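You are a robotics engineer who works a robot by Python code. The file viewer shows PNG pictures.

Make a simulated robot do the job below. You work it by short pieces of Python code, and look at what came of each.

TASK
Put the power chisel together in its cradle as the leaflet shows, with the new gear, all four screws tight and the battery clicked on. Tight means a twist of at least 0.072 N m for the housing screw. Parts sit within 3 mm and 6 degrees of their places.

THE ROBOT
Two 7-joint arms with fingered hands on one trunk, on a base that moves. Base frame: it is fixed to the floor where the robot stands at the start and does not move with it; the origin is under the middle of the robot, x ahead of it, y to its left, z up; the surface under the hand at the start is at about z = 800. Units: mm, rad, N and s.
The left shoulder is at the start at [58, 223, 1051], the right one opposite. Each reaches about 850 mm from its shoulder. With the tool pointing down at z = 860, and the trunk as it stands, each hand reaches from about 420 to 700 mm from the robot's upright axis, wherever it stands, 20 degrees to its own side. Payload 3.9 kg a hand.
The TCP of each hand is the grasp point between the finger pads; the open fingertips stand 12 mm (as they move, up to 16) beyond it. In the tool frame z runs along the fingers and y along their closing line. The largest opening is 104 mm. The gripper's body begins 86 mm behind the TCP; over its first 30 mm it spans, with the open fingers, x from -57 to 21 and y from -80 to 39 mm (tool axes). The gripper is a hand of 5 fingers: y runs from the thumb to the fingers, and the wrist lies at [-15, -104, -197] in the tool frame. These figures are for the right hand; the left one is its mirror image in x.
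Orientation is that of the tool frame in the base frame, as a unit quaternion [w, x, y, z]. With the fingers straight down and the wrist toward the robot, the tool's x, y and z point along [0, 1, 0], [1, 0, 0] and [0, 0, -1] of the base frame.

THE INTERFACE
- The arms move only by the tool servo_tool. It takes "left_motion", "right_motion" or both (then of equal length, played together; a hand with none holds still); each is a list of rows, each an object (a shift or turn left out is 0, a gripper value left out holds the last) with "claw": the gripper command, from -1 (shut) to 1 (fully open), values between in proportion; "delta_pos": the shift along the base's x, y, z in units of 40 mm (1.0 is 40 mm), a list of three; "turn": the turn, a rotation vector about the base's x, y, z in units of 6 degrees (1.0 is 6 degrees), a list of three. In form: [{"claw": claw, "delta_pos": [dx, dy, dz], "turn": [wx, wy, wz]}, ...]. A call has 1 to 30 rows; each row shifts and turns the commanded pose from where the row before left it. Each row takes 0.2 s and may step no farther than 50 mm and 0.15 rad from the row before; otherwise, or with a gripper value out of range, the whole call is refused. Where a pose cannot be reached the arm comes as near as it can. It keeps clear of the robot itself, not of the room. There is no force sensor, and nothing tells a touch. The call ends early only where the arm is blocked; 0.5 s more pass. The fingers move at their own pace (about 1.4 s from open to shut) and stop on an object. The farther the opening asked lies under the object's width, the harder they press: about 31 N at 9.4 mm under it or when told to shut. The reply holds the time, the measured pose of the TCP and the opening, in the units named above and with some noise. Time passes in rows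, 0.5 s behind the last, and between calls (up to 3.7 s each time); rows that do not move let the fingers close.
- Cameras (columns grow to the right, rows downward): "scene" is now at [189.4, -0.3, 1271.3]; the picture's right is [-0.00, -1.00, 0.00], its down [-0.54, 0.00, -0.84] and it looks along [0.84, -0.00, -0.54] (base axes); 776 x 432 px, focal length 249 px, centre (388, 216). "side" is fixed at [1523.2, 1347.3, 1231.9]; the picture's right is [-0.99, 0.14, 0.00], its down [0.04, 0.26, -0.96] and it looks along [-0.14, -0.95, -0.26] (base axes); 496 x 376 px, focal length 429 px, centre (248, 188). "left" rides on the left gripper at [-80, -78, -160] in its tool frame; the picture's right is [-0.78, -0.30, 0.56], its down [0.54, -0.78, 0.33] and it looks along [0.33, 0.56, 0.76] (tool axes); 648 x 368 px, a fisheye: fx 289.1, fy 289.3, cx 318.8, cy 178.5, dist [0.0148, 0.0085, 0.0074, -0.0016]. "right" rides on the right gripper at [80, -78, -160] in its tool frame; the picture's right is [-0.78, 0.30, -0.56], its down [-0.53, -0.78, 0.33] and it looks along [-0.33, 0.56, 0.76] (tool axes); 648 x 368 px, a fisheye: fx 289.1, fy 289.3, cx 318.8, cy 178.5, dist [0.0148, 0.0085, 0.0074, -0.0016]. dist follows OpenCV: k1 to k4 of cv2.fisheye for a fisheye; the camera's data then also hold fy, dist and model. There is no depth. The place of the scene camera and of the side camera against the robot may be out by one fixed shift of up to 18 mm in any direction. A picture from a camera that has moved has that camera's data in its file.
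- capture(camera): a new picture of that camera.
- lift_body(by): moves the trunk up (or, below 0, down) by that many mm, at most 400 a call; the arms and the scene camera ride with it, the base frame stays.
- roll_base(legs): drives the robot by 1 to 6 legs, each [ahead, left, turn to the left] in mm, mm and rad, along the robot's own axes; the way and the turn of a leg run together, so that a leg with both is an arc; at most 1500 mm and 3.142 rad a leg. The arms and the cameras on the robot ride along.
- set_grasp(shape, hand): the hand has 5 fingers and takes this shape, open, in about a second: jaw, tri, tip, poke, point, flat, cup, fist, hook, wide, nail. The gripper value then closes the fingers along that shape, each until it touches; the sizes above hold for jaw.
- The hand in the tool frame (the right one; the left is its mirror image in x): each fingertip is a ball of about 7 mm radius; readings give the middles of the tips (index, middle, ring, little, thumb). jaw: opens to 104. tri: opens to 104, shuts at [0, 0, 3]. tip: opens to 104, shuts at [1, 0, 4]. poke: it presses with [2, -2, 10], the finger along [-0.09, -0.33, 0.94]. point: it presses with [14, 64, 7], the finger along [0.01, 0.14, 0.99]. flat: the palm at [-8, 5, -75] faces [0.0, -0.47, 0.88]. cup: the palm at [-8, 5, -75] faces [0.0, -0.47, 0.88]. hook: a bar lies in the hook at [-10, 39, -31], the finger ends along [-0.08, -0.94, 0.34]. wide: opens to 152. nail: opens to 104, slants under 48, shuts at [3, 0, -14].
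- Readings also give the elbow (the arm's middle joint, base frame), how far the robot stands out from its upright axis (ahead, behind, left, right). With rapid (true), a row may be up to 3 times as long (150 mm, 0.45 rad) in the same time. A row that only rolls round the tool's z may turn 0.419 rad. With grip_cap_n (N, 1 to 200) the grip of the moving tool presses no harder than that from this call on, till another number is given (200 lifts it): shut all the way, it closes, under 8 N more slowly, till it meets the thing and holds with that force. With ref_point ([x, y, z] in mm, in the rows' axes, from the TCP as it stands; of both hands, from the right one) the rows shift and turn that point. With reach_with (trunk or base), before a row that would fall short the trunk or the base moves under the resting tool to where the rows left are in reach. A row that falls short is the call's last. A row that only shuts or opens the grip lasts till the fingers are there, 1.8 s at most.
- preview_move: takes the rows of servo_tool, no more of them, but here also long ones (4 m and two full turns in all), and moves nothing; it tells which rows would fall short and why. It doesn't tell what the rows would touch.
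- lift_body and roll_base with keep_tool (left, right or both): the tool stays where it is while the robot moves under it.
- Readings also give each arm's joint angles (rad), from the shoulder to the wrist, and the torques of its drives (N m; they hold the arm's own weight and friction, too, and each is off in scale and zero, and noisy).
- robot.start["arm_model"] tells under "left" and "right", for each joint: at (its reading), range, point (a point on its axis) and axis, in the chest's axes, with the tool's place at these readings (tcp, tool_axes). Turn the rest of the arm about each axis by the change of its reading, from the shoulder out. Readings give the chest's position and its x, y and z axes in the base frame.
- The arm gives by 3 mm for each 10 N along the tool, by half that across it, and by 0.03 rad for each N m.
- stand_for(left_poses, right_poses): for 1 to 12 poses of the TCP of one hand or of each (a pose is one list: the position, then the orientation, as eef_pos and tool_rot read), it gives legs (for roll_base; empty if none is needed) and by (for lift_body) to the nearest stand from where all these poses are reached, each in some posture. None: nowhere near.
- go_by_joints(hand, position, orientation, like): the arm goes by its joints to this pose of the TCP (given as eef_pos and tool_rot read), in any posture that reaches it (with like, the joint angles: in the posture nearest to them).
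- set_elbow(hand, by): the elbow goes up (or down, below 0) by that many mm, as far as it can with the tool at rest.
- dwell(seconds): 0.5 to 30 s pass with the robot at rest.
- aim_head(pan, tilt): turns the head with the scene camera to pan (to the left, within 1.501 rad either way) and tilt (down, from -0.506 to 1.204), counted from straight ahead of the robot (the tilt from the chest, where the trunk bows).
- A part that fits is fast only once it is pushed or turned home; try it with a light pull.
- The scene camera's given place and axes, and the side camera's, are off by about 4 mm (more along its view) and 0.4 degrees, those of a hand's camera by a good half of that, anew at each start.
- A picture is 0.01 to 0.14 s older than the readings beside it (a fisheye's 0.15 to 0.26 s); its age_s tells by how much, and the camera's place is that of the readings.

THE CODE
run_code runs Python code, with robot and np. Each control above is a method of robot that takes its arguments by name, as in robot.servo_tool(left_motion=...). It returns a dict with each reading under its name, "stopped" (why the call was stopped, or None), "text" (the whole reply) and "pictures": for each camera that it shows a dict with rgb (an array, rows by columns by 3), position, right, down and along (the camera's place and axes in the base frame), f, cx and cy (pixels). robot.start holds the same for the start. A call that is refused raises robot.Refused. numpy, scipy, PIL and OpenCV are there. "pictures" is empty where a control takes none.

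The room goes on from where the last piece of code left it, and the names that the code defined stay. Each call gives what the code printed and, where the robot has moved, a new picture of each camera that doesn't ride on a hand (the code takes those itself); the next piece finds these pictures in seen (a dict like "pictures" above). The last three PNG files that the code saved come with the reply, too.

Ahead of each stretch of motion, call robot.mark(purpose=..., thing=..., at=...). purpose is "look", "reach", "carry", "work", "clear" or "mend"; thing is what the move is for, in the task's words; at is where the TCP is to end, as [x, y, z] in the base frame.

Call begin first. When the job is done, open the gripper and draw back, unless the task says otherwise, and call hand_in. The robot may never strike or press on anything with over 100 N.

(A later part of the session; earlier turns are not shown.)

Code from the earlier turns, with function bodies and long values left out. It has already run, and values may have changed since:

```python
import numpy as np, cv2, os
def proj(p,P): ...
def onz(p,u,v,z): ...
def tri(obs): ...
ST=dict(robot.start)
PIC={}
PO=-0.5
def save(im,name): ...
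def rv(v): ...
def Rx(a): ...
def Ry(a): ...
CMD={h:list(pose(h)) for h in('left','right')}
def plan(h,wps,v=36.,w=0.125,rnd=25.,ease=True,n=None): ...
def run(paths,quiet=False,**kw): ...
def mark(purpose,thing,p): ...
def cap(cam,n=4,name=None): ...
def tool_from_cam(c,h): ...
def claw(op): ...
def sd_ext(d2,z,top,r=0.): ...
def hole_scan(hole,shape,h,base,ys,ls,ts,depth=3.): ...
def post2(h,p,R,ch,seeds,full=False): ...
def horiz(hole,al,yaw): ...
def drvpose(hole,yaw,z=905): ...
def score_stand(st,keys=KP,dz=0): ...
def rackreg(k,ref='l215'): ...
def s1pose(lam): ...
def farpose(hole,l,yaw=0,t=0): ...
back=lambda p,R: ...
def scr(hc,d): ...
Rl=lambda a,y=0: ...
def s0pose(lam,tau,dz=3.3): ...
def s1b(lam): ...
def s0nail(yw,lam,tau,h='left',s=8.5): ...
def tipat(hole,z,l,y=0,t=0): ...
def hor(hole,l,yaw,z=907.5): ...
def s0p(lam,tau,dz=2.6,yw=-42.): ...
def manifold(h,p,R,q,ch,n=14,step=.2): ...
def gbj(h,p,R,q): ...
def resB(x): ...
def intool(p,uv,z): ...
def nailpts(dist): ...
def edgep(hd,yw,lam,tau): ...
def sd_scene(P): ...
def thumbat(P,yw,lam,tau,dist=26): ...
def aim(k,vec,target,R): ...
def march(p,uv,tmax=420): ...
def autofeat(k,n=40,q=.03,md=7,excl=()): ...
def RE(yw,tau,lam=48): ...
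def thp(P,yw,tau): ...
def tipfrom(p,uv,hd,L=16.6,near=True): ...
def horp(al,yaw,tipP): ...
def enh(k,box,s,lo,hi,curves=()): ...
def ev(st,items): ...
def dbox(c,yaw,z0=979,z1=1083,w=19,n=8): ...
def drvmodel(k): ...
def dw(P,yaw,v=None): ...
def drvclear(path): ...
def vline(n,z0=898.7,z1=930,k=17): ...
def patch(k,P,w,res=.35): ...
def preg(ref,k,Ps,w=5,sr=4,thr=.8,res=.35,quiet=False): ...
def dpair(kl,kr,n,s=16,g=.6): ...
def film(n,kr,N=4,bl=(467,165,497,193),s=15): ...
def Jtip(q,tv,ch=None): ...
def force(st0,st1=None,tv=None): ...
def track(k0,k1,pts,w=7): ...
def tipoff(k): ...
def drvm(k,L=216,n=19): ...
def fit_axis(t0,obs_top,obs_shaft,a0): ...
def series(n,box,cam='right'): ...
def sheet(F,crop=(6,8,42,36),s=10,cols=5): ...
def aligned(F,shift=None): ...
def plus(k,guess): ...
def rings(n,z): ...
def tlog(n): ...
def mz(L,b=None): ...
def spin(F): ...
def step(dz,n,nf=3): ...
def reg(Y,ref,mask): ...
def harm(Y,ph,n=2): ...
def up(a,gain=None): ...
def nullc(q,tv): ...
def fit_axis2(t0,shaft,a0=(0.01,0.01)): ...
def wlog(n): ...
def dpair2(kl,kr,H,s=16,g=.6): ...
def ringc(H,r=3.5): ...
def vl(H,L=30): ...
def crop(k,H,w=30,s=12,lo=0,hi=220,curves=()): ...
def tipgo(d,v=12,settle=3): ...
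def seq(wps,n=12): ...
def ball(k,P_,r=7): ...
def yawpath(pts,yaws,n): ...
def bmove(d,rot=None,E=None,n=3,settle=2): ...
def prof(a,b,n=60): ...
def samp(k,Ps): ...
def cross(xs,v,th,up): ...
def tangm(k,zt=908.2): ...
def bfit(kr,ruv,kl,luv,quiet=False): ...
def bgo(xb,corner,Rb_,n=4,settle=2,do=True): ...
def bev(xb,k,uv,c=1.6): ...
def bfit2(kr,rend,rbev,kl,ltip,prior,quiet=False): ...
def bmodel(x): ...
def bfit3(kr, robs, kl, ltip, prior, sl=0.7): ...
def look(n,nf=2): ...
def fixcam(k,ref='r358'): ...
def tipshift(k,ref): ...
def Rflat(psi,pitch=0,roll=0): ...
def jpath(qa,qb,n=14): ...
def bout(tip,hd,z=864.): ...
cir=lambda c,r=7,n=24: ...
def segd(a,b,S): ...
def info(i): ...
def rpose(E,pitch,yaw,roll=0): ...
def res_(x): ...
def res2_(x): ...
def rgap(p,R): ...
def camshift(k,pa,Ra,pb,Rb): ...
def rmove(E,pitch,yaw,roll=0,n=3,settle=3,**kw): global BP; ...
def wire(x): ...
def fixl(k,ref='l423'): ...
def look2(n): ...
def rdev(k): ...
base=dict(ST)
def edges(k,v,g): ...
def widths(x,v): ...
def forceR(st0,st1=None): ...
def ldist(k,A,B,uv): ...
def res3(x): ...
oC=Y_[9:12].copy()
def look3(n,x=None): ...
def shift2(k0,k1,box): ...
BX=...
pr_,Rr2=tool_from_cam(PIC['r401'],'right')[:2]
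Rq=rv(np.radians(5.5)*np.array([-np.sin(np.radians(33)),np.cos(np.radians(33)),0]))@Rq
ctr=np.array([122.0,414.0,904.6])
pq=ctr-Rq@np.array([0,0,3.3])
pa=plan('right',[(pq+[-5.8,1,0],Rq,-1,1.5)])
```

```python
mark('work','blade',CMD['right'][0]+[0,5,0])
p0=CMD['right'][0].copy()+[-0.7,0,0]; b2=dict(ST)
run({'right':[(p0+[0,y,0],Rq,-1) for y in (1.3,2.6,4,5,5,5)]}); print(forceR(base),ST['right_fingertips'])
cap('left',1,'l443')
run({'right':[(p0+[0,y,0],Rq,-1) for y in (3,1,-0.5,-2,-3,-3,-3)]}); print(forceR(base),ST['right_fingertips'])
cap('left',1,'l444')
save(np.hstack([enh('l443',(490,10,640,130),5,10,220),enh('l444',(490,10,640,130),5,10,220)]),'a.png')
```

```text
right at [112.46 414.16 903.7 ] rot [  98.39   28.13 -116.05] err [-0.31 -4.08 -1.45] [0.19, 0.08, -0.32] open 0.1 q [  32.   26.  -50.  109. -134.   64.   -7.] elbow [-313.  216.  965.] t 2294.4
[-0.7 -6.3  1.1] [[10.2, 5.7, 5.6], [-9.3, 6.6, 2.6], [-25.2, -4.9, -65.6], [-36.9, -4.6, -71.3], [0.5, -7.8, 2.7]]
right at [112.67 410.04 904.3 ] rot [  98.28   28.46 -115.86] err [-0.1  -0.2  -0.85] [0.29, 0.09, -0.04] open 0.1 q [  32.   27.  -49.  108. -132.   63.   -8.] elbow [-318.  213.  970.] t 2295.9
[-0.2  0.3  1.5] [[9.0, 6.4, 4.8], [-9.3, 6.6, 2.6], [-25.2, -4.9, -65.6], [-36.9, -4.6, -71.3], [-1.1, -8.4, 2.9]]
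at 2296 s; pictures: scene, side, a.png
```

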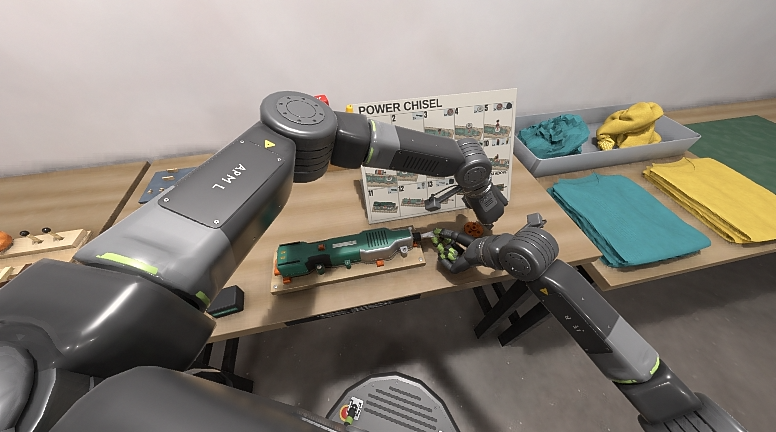

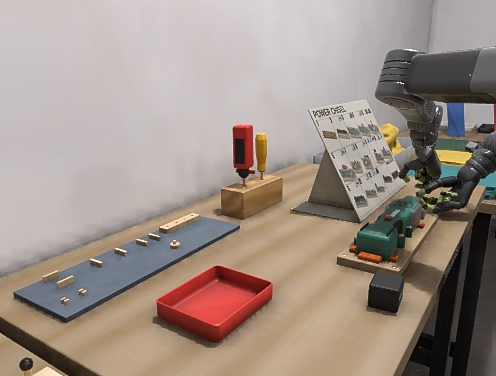

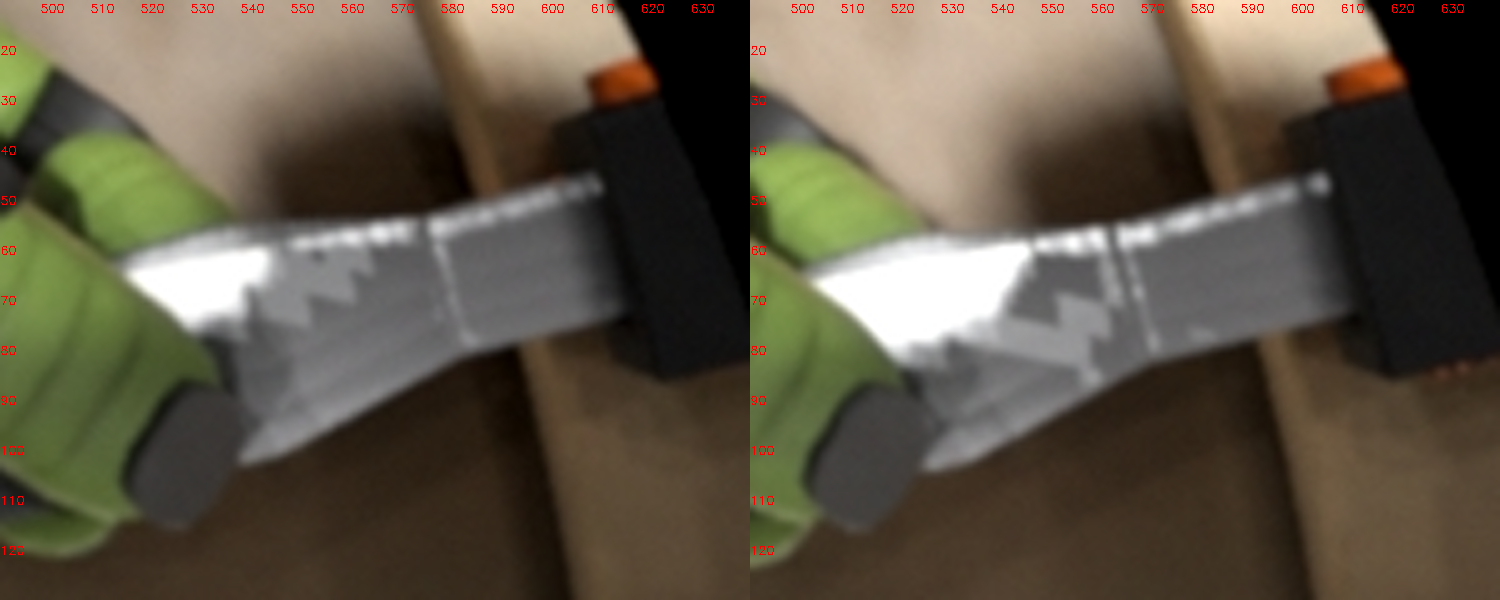

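```python
def leafrect(k,Y0,Y1,s0,s1,sc=8):
    a=np.array([208,0,860.]); e=np.array([152,0,268.]); e/=np.linalg.norm(e)
    Ys=np.arange(Y1,Y0,-1/sc); ss=np.arange(s1,s0,-1/sc); G=a+ss[:,None,None]*e+Ys[None,:,None]*np.array([0,1,0.])
    uv=proj(PIC[k],G)+PO; return cv2.remap(PIC[k]['rgb'],uv[...,0].astype(np.float32),uv[...,1].astype(np.float32),cv2.INTER_CUBIC)
ims=[leafrect(k,135,410,0,80,5) for k in ('l423','l422','r369')]
save(np.vstack(ims),'a.png')
```

```text
at 2296 s; pictures: a.png
```

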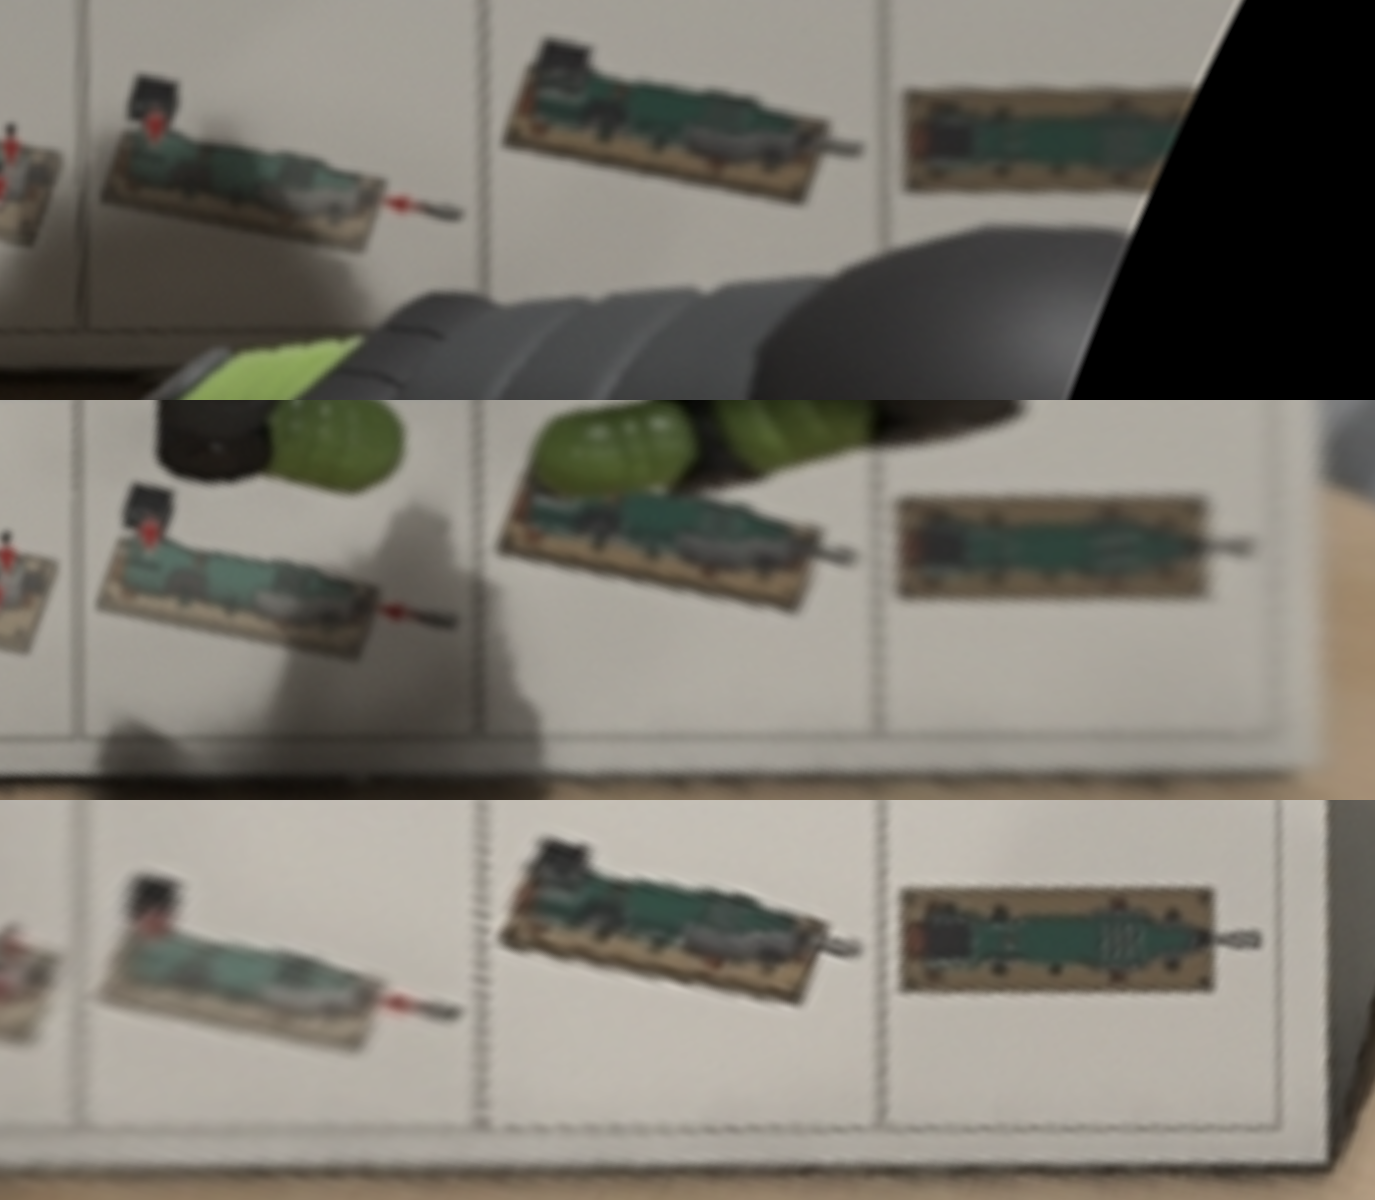

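```python
run({'right':[(p0+[0,y,0],Rq,-1) for y in (-1,1,3,5,7,8.5,9.5,9.5,9.5)]},grip_cap_n=14); print(forceR(base),ST['right_fingertips'])
cap('left',1,'l445')
save(np.hstack([enh('l443',(490,10,640,130),5,10,220),enh('l445',(490,10,640,130),5,10,220)]),'a.png')
```

```text
right at [111.85 416.17 903.8 ] rot [  98.4    27.78 -116.2 ] err [-0.92 -6.57 -1.35] [0.02, 0.09, -0.54] open 0.1 q [  32.   26.  -50.  109. -134.   64.   -6.] elbow [-314.  219.  965.] t 2297.8
[  0.1 -11.3   1.1] [[9.7, 6.4, 4.7], [-7.6, 6.5, 3.1], [-25.2, -4.9, -65.6], [-36.9, -4.6, -71.3], [0.9, -7.9, 3.2]]
at 2298 s; pictures: scene, side, a.png
```

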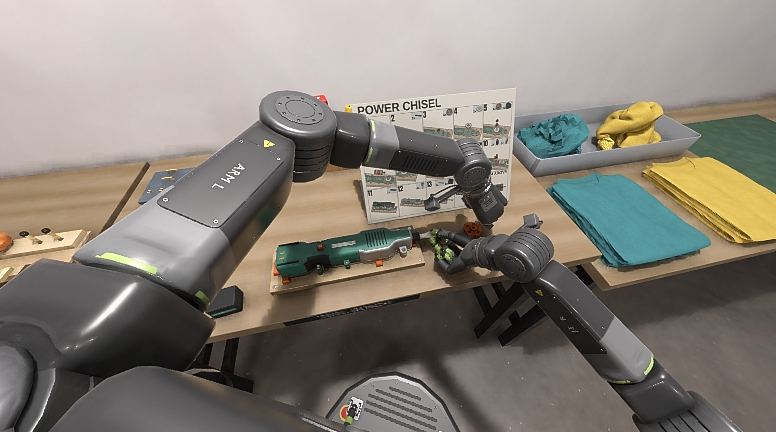

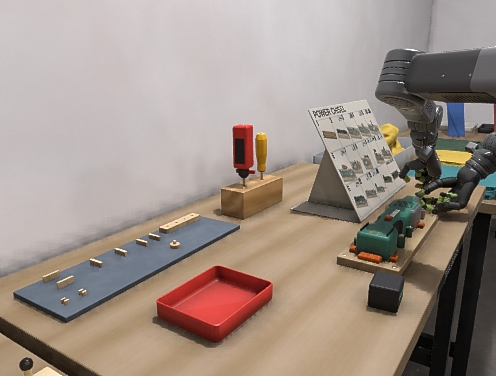

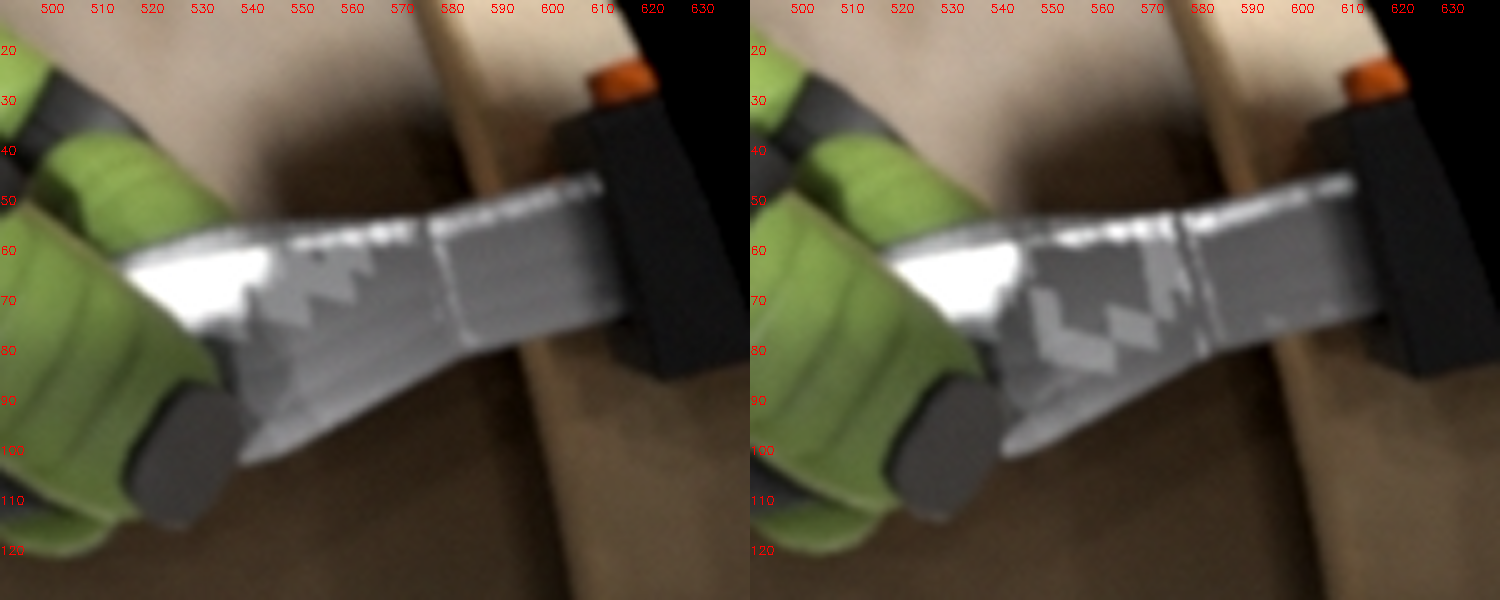

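```python
run({'right':[(p0+[0,y,0],Rq,-1) for y in (11.5,13.5,15.5,16.5,16.5)]},grip_cap_n=16); print(forceR(base),ST['right_fingertips'])
cap('left',1,'l446')
run({'right':[(p0+[0,y,0],Rq,-1) for y in (13,9.5,6,3,1,0.5,0.5,0.5)]}); print(forceR(base),ST['right_fingertips'])
cap('left',1,'l447')
save(np.hstack([enh('l446',(490,10,640,130),5,10,220),enh('l447',(490,10,640,130),5,10,220)]),'a.png')
```

```text
right at [110.95 425.06 903.9 ] rot [  98.2    28.19 -116.06] err [-1.81 -4.67 -1.25] [0.13, 0.18, -0.21] open 0.1 q [  32.   25.  -50.  109. -135.   65.   -5.] elbow [-317.  222.  965.] t 2299.3
[-2.5 -8.7  2.3] [[9.1, 4.6, 4.8], [-7.6, 6.5, 3.1], [-25.2, -4.9, -65.6], [-36.9, -4.6, -71.3], [0.1, -7.2, 1.5]]
right at [112.23 413.95 904.5 ] rot [  98.28   28.46 -115.86] err [-0.54  0.22 -0.65] [0.29, 0.09, -0.04] open 0.1 q [  33.   27.  -49.  108. -133.   64.   -8.] elbow [-316.  214.  968.] t 2301.0
[-2.8  0.   2.7] [[10.4, 5.0, 4.7], [-8.2, 6.0, 3.2], [-25.2, -4.9, -65.6], [-36.9, -4.6, -71.3], [-1.9, -6.8, 2.4]]
at 2301 s; pictures: scene, side, a.png
```

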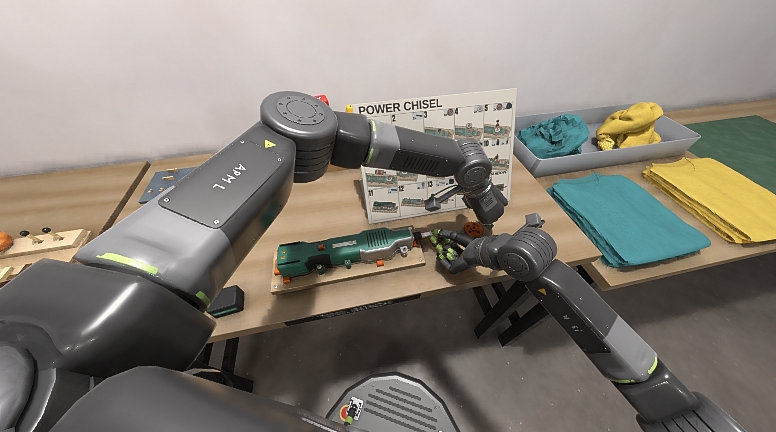

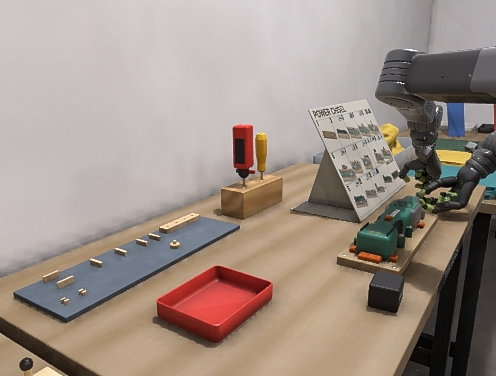

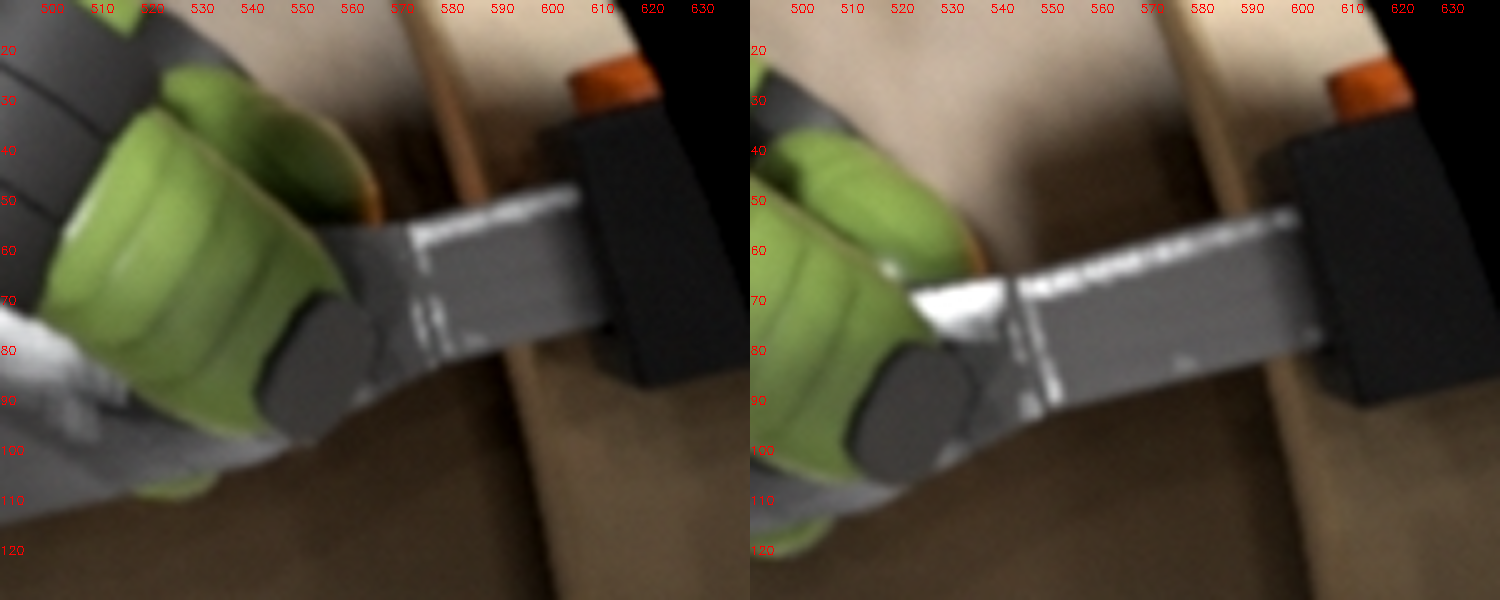

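```python
run({'right':[(p0+[-1.5*min(1,y/6),y,0],Rq,-1) for y in (2.5,4.5,6.5,8.5,10.5,12.5,13.5,13.5,13.5)]},grip_cap_n=12); print(forceR(base),ST['right_fingertips'])
cap('left',1,'l448')
run({'right':[(p0+[-1.5,12.5,0],Rq,claw(10))]*3},quiet=True)
pq2=np.array([112.6,411.5,p0[2]+0.3])
pa=plan('right',[(pq2,Rq,None,4)]); run({'right':pa+[pa[-1]]*2}); print(forceR(base),ST['right_fingertips'])
cap('left',1,'l449'); cap('right',1,'r403')
save(np.hstack([enh('l448',(450,10,640,140),4,10,220),enh('l449',(450,10,640,140),4,10,220)]),'a.png')
save(enh('r403',(270,185,350,255),8,0,255),'b.png')
```

```text
right at [111.07 424.49 905.  ] rot [  98.22   28.44 -115.71] err [-0.2  -2.24 -0.15] [0.21, 0.02, 0.09] open 0.1 q [  32.   26.  -50.  109. -135.   64.   -6.] elbow [-312.  219.  966.] t 2302.9
[-1.4 -4.   1.7] [[10.4, 5.0, 4.7], [-9.1, 5.9, 2.9], [-25.2, -4.9, -65.6], [-36.9, -4.6, -71.3], [-0.1, -8.3, 1.4]]
right at [111.24 411.17 904.3 ] rot [  98.03   28.49 -115.72] err [-1.36 -0.33 -1.15] [0.15, 0.12, 0.2] open 10.8 q [  33.   27.  -49.  109. -133.   63.   -8.] elbow [-318.  211.  970.] t 2306.6
[-1.9 -1.2  1.6] [[9.1, 12.2, 3.9], [-8.6, 11.7, 3.8], [-25.6, -7.5, -56.5], [-36.1, -7.8, -62.2], [0.2, -12.8, 3.1]]
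at 2307 s; pictures: scene, side, a.png, b.png
```

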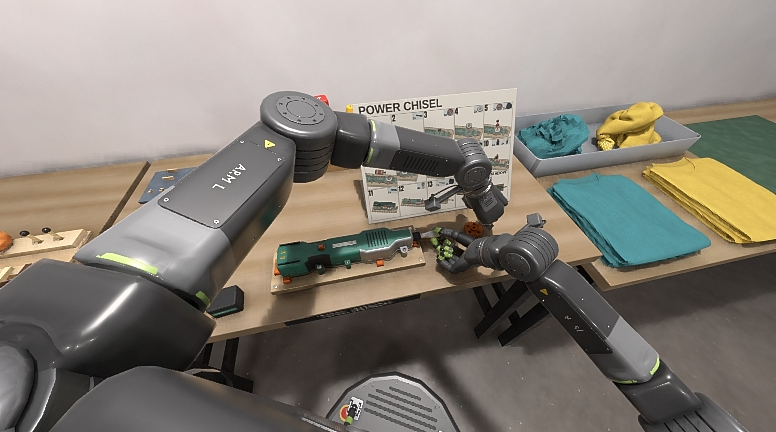

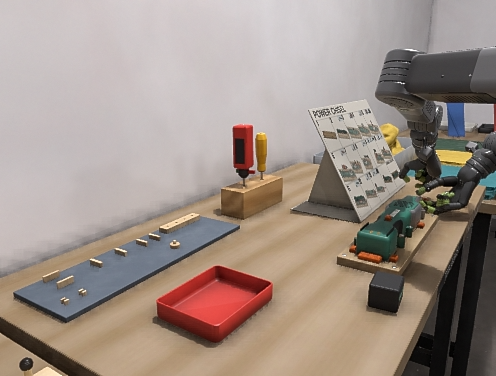

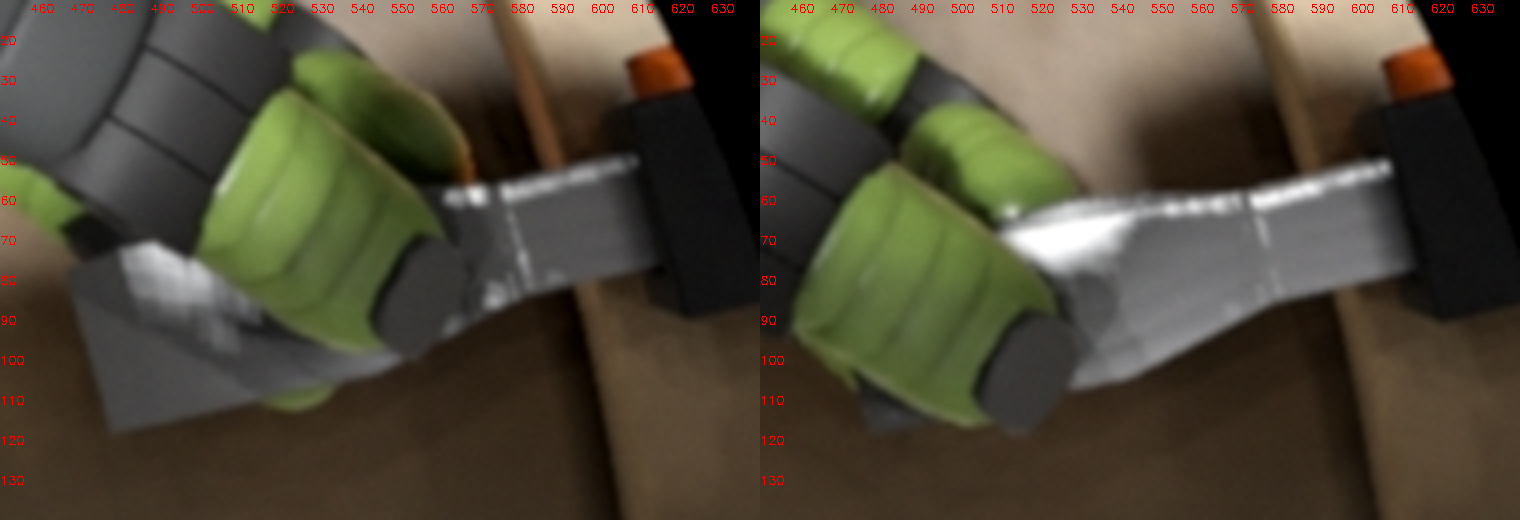

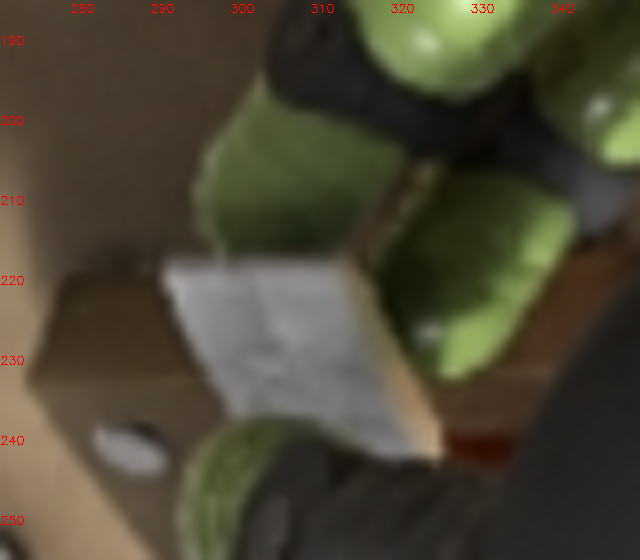

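```python
k=fixl('l449','l433')
pr_,Rr2=tool_from_cam(PIC['r403'],'right')[:2]; Ft=np.array(ST['right_fingertips']); F=pr_+Ft@Rr2.T; print(pr_,F.round(1))
print('tip corner',(onz(PIC[k],476.3,118.5,905+oC[2])-oC).round(1),'junction',[(onz(PIC[k],u,v,907.8+oC[2])-oC).round(1) for u,v in ((571.3,57),(578.5,85.5))])
print('right cam',onz(PIC['r403'],290,217.8,905.5),onz(PIC['r403'],313,217.5,905.5))
save(enh(k,(440,20,600,140),8,10,220,[cir(F[i],6.5)+oC for i in (0,1,4)]),'a.png')
```

```text
[111.82 409.32 904.35] [[118.4 402.5 891.8]
 [108.7 417.4 892.1]
 [ 52.1 401.2 920.9]
 [ 41.7 407.  922. ]
 [116.2 412.1 916.4]]
tip corner [125.3 396.2 905. ] junction [array([113.4, 436.5, 907.8]), array([122.8, 436.2, 907.8])]
right cam [122.34 394.87 905.5 ] [106.32 395.5  905.5 ]
at 2307 s; pictures: a.png
```

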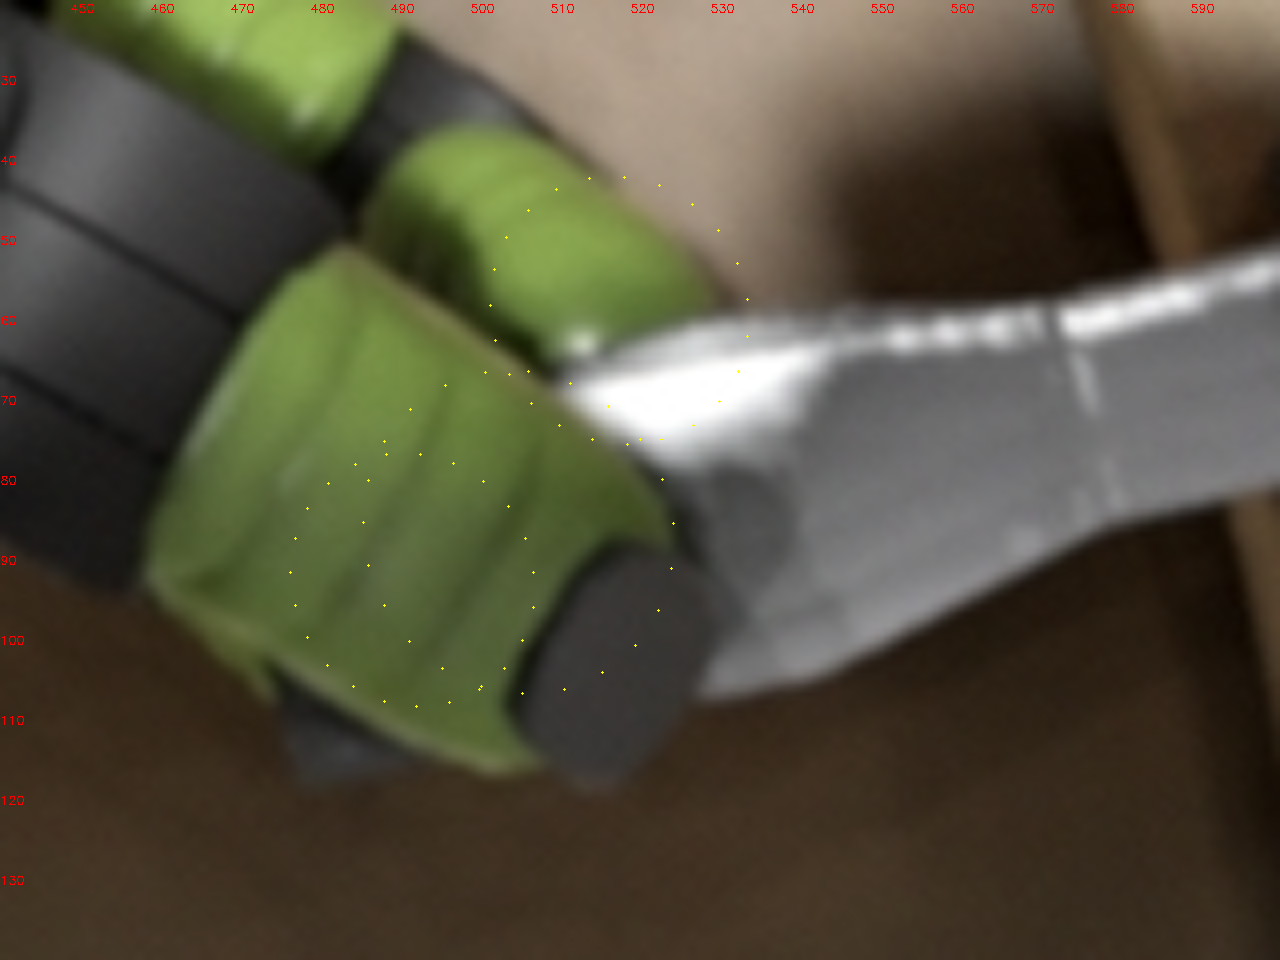

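```python
Rq2=rv(np.radians(-2)*np.array([-np.sin(np.radians(33)),np.cos(np.radians(33)),0]))@Rq
p1=pq2+[2.0,-1,0]
run({'right':[(p1,Rq,claw(10))]*3+[(p1,Rq2,-1)]*3},grip_cap_n=26); print(forceR(base),ST['right_fingertips'])
cap('left',1,'l450')
run({'right':[(p1+[-1.8*min(1,y/6),y,0],Rq2,-1) for y in (2,4,6,8,10,12,14,14,14)]}); print(forceR(base),ST['right_fingertips'])
cap('left',1,'l451')
save(np.hstack([enh('l450',(450,10,640,140),4,10,220),enh('l451',(450,10,640,140),4,10,220)]),'a.png')
```

```text
right at [114.48 410.87 904.  ] rot [ 100.09   28.68 -114.27] err [-0.12  0.37 -1.45] [-0.18, 0.13, 0.08] open 1.9 q [  32.   27.  -49.  108. -133.   61.   -9.] elbow [-322.  214.  969.] t 2308.3
[-0.9 -0.7  0.9] [[7.6, 8.3, 4.1], [-8.4, 6.5, 4.1], [-24.3, -6.9, -59.4], [-35.7, -7.8, -64.6], [-0.4, -5.6, 2.7]]
right at [112.16 415.37 906.8 ] rot [ 100.26   27.65 -114.63] err [-0.64 -9.13  1.35] [-0.63, 0.08, -0.59] open 1.2 q [  31.   27.  -49.  109. -135.   62.   -7.] elbow [-321.  216.  963.] t 2310.5
[  0.3 -15.6   0.7] [[7.6, 7.4, 3.6], [-9.2, 7.1, 3.9], [-25.0, -5.2, -65.9], [-36.9, -5.1, -69.7], [3.4, -5.5, 2.2]]
at 2311 s; pictures: scene, side, a.png
```

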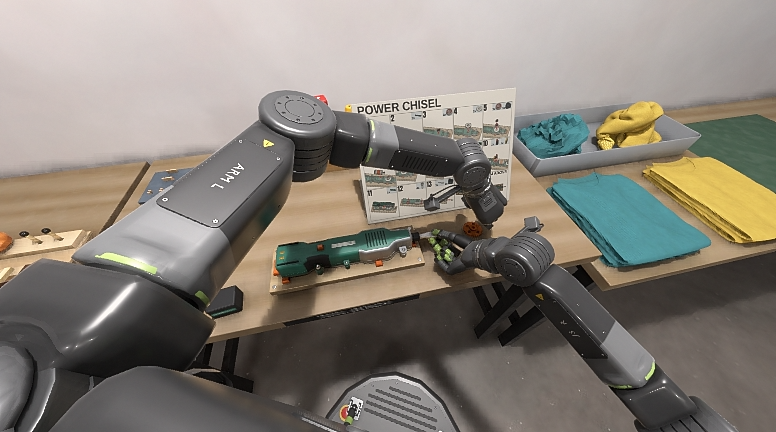

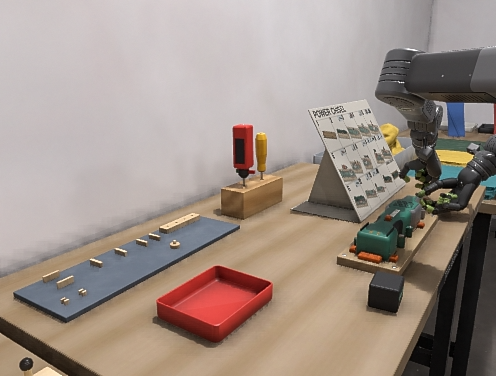

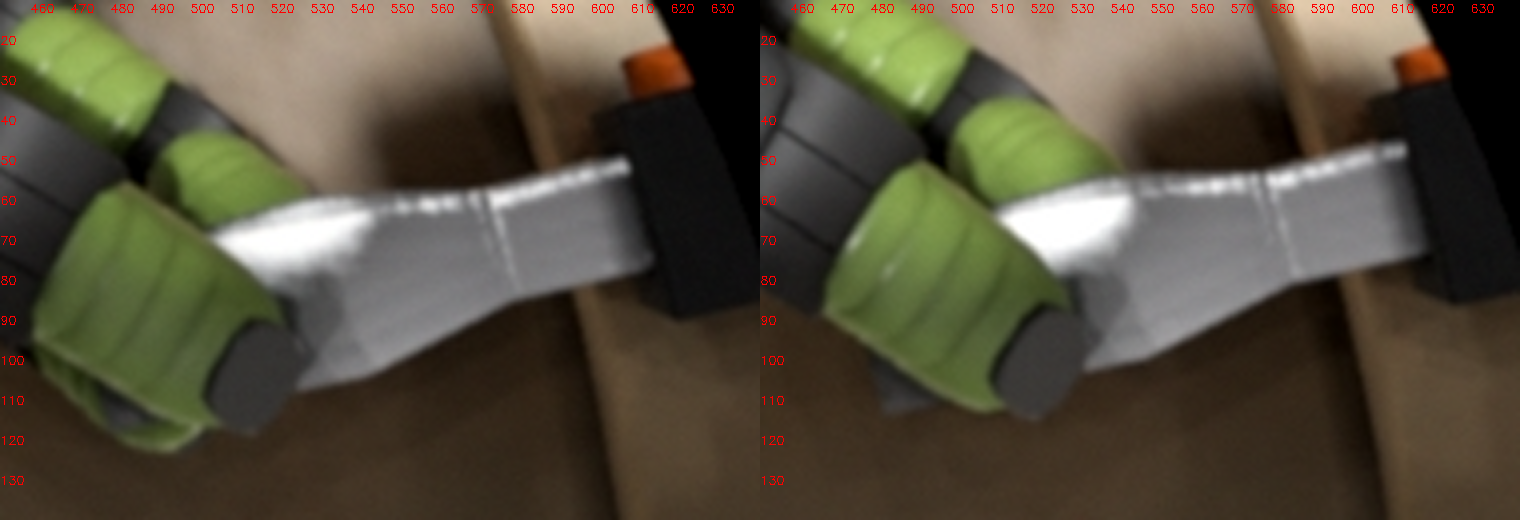

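```python
run({'right':[(p1+[-1.8,y,0],Rq2,-1) for y in (16,18,18.5,18.5)]}); print(forceR(base),ST['right_fingertips'])
cap('left',1,'l452')
run({'right':[(p1+[-2.6,y,0],Rq2,-1) for y in (15,12,9.5,7.5,7.5,7.5)]}); print(forceR(base),ST['right_fingertips'])
cap('left',1,'l453')
save(np.hstack([enh('l452',(450,10,640,140),4,10,220),enh('l453',(450,10,640,140),4,10,220)]),'a.png')
```

```text
right at [112.63 417.69 904.3 ] rot [ 100.46   27.37 -114.46] err [ -0.17 -11.31  -1.15] [-0.75, -0.16, -0.69] open 2.3 q [  31.   26.  -50.  109. -136.   62.   -6.] elbow [-318.  217.  961.] t 2311.5
[ -0.6 -20.5   2.3] [[3.1, 9.1, 4.5], [-9.0, 7.8, 3.6], [-25.0, -5.2, -65.9], [-36.9, -5.1, -69.7], [5.4, -3.7, 1.7]]
right at [111.05 415.71 905.4 ] rot [ 100.1    28.32 -114.04] err [-0.95 -2.29 -0.05] [-0.46, -0.07, 0.09] open 2.3 q [  31.   27.  -49.  109. -134.   61.   -8.] elbow [-318.  216.  966.] t 2312.7
[-0.7 -5.   1.4] [[3.1, 9.1, 4.5], [-9.0, 7.8, 3.6], [-25.0, -5.2, -65.9], [-36.9, -5.1, -69.7], [3.2, -3.8, 2.3]]
at 2313 s; pictures: scene, side, a.png
```

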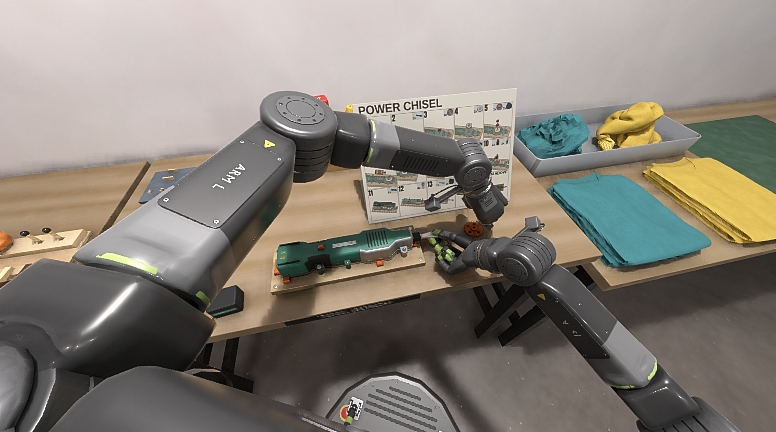

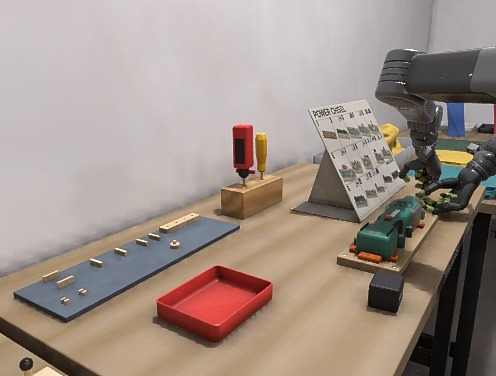

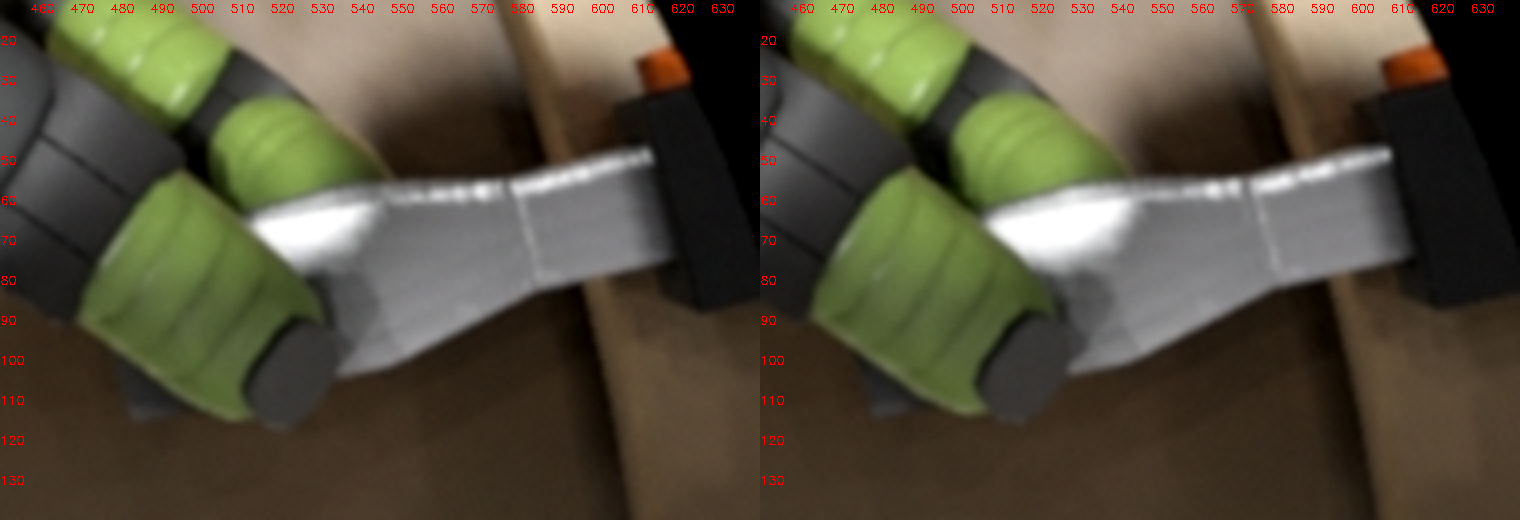

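```python
mark('clear','blade',[75,360,935])
p2=p1+[-3.0,5.5,0]
run({'right':[(p2,Rq2,-1)]*2+[(p2,Rq,claw(12))]*3},grip_cap_n=15); print(forceR(base))
cap('left',1,'l454')
pa=plan('right',[(p2+[-22,-26,0],Rq,None,6),(p2+[-40,-50,28],Rq,None,14)])
run({'right':pa+[pa[-1]]*1})
cap('left',2,'l455'); cap('right',2,'r404')
save(np.hstack([enh('l454',(450,10,640,140),4,10,220),enh('l455',(450,10,640,140),4,10,220)]),'a.png')
save(enh('r404',(200,150,400,330),5,0,255),'b.png')
```

```text
right at [111.29 416.34 904.6 ] rot [  98.31   28.47 -115.75] err [-0.31  0.34 -0.85] [0.28, 0.01, 0.02] open 12.2 q [  32.   27.  -50.  109. -133.   64.   -7.] elbow [-318.  214.  968.] t 2314.2
[-2.2 -0.9  1.5]
right at [ 71.49 367.17 931.6 ] rot [  98.34   28.61 -115.71] err [-0.11  1.17 -1.85] [0.37, 0.0, 0.08] open 11.9 q [  31.   37.  -44.  116. -125.   64.   -9.] elbow [-360.  177.  991.] t 2317.4
at 2317 s; pictures: scene, side, a.png, b.png
```

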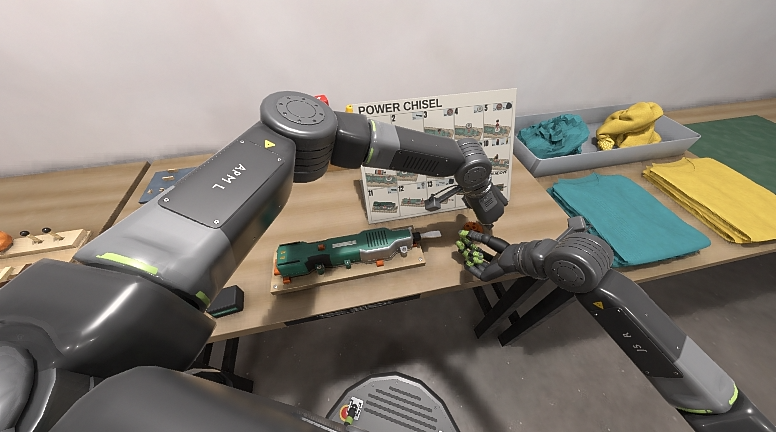

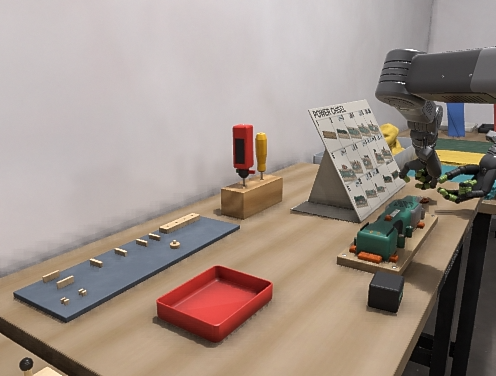

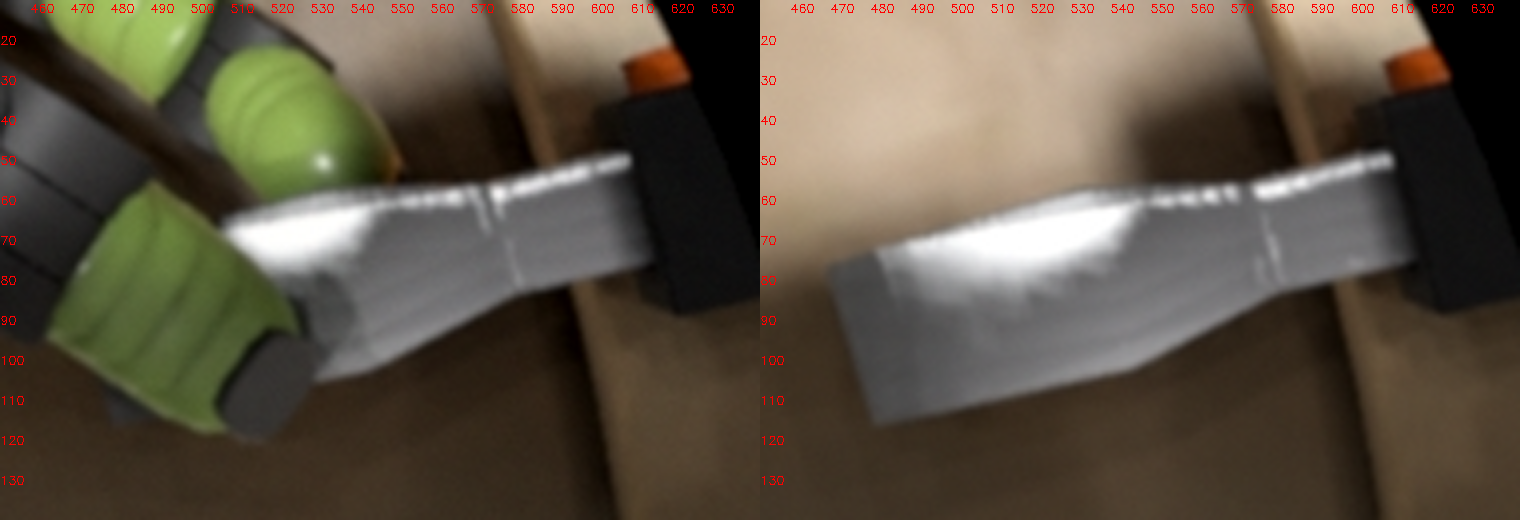

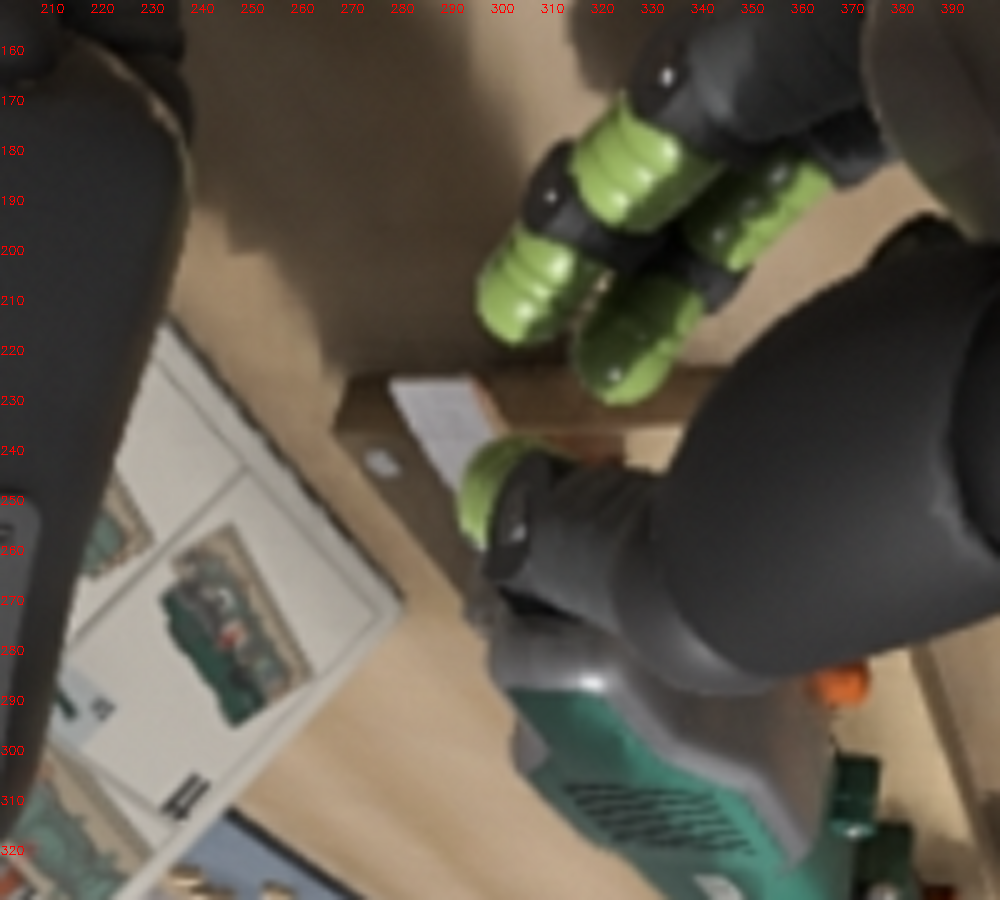

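```python
print(tri([(PIC['l455'],466.3,76.5),(PIC['r404'],294,225.7)]),tri([(PIC['l455'],478,116.5),(PIC['r404'],277.5,226.2)]))
k=fixl('l455','l433'); print([(onz(PIC[k],u,v,z+oC[2])-oC).round(1) for u,v,z in ((466.3,76.5,905),(478,116.5,905),(571.8,55.3,907.8),(579,83.5,907.8),(605.8,34.5,911.7),(620,88.3,911.7))])
cap('scene',4,'s59'); cap('side',4,'d60')
save(np.hstack([enh('s59',(195,275,255,325),14,0,150),enh('d60',(358,265,414,321),12.5,0,150)[:700]]),'a.png')
save(enh('r404',(340,300,440,368),12,0,200),'b.png')
```

```text
(array([108.81, 400.73, 901.04]), [array([-0.3,  1.8]), array([0.8, 0.1])]) (array([124.66, 400.16, 901.62]), [array([-0.5,  2.3]), array([1. , 0.1])])
[array([109.2, 397.8, 905. ]), array([124.7, 397.1, 905. ]), array([113. , 436.9, 907.8]), array([122.2, 436.6, 907.8]), array([109.7, 449.1, 911.7]), array([126.2, 449.1, 911.7])]
at 2317 s; pictures: a.png, b.png
```

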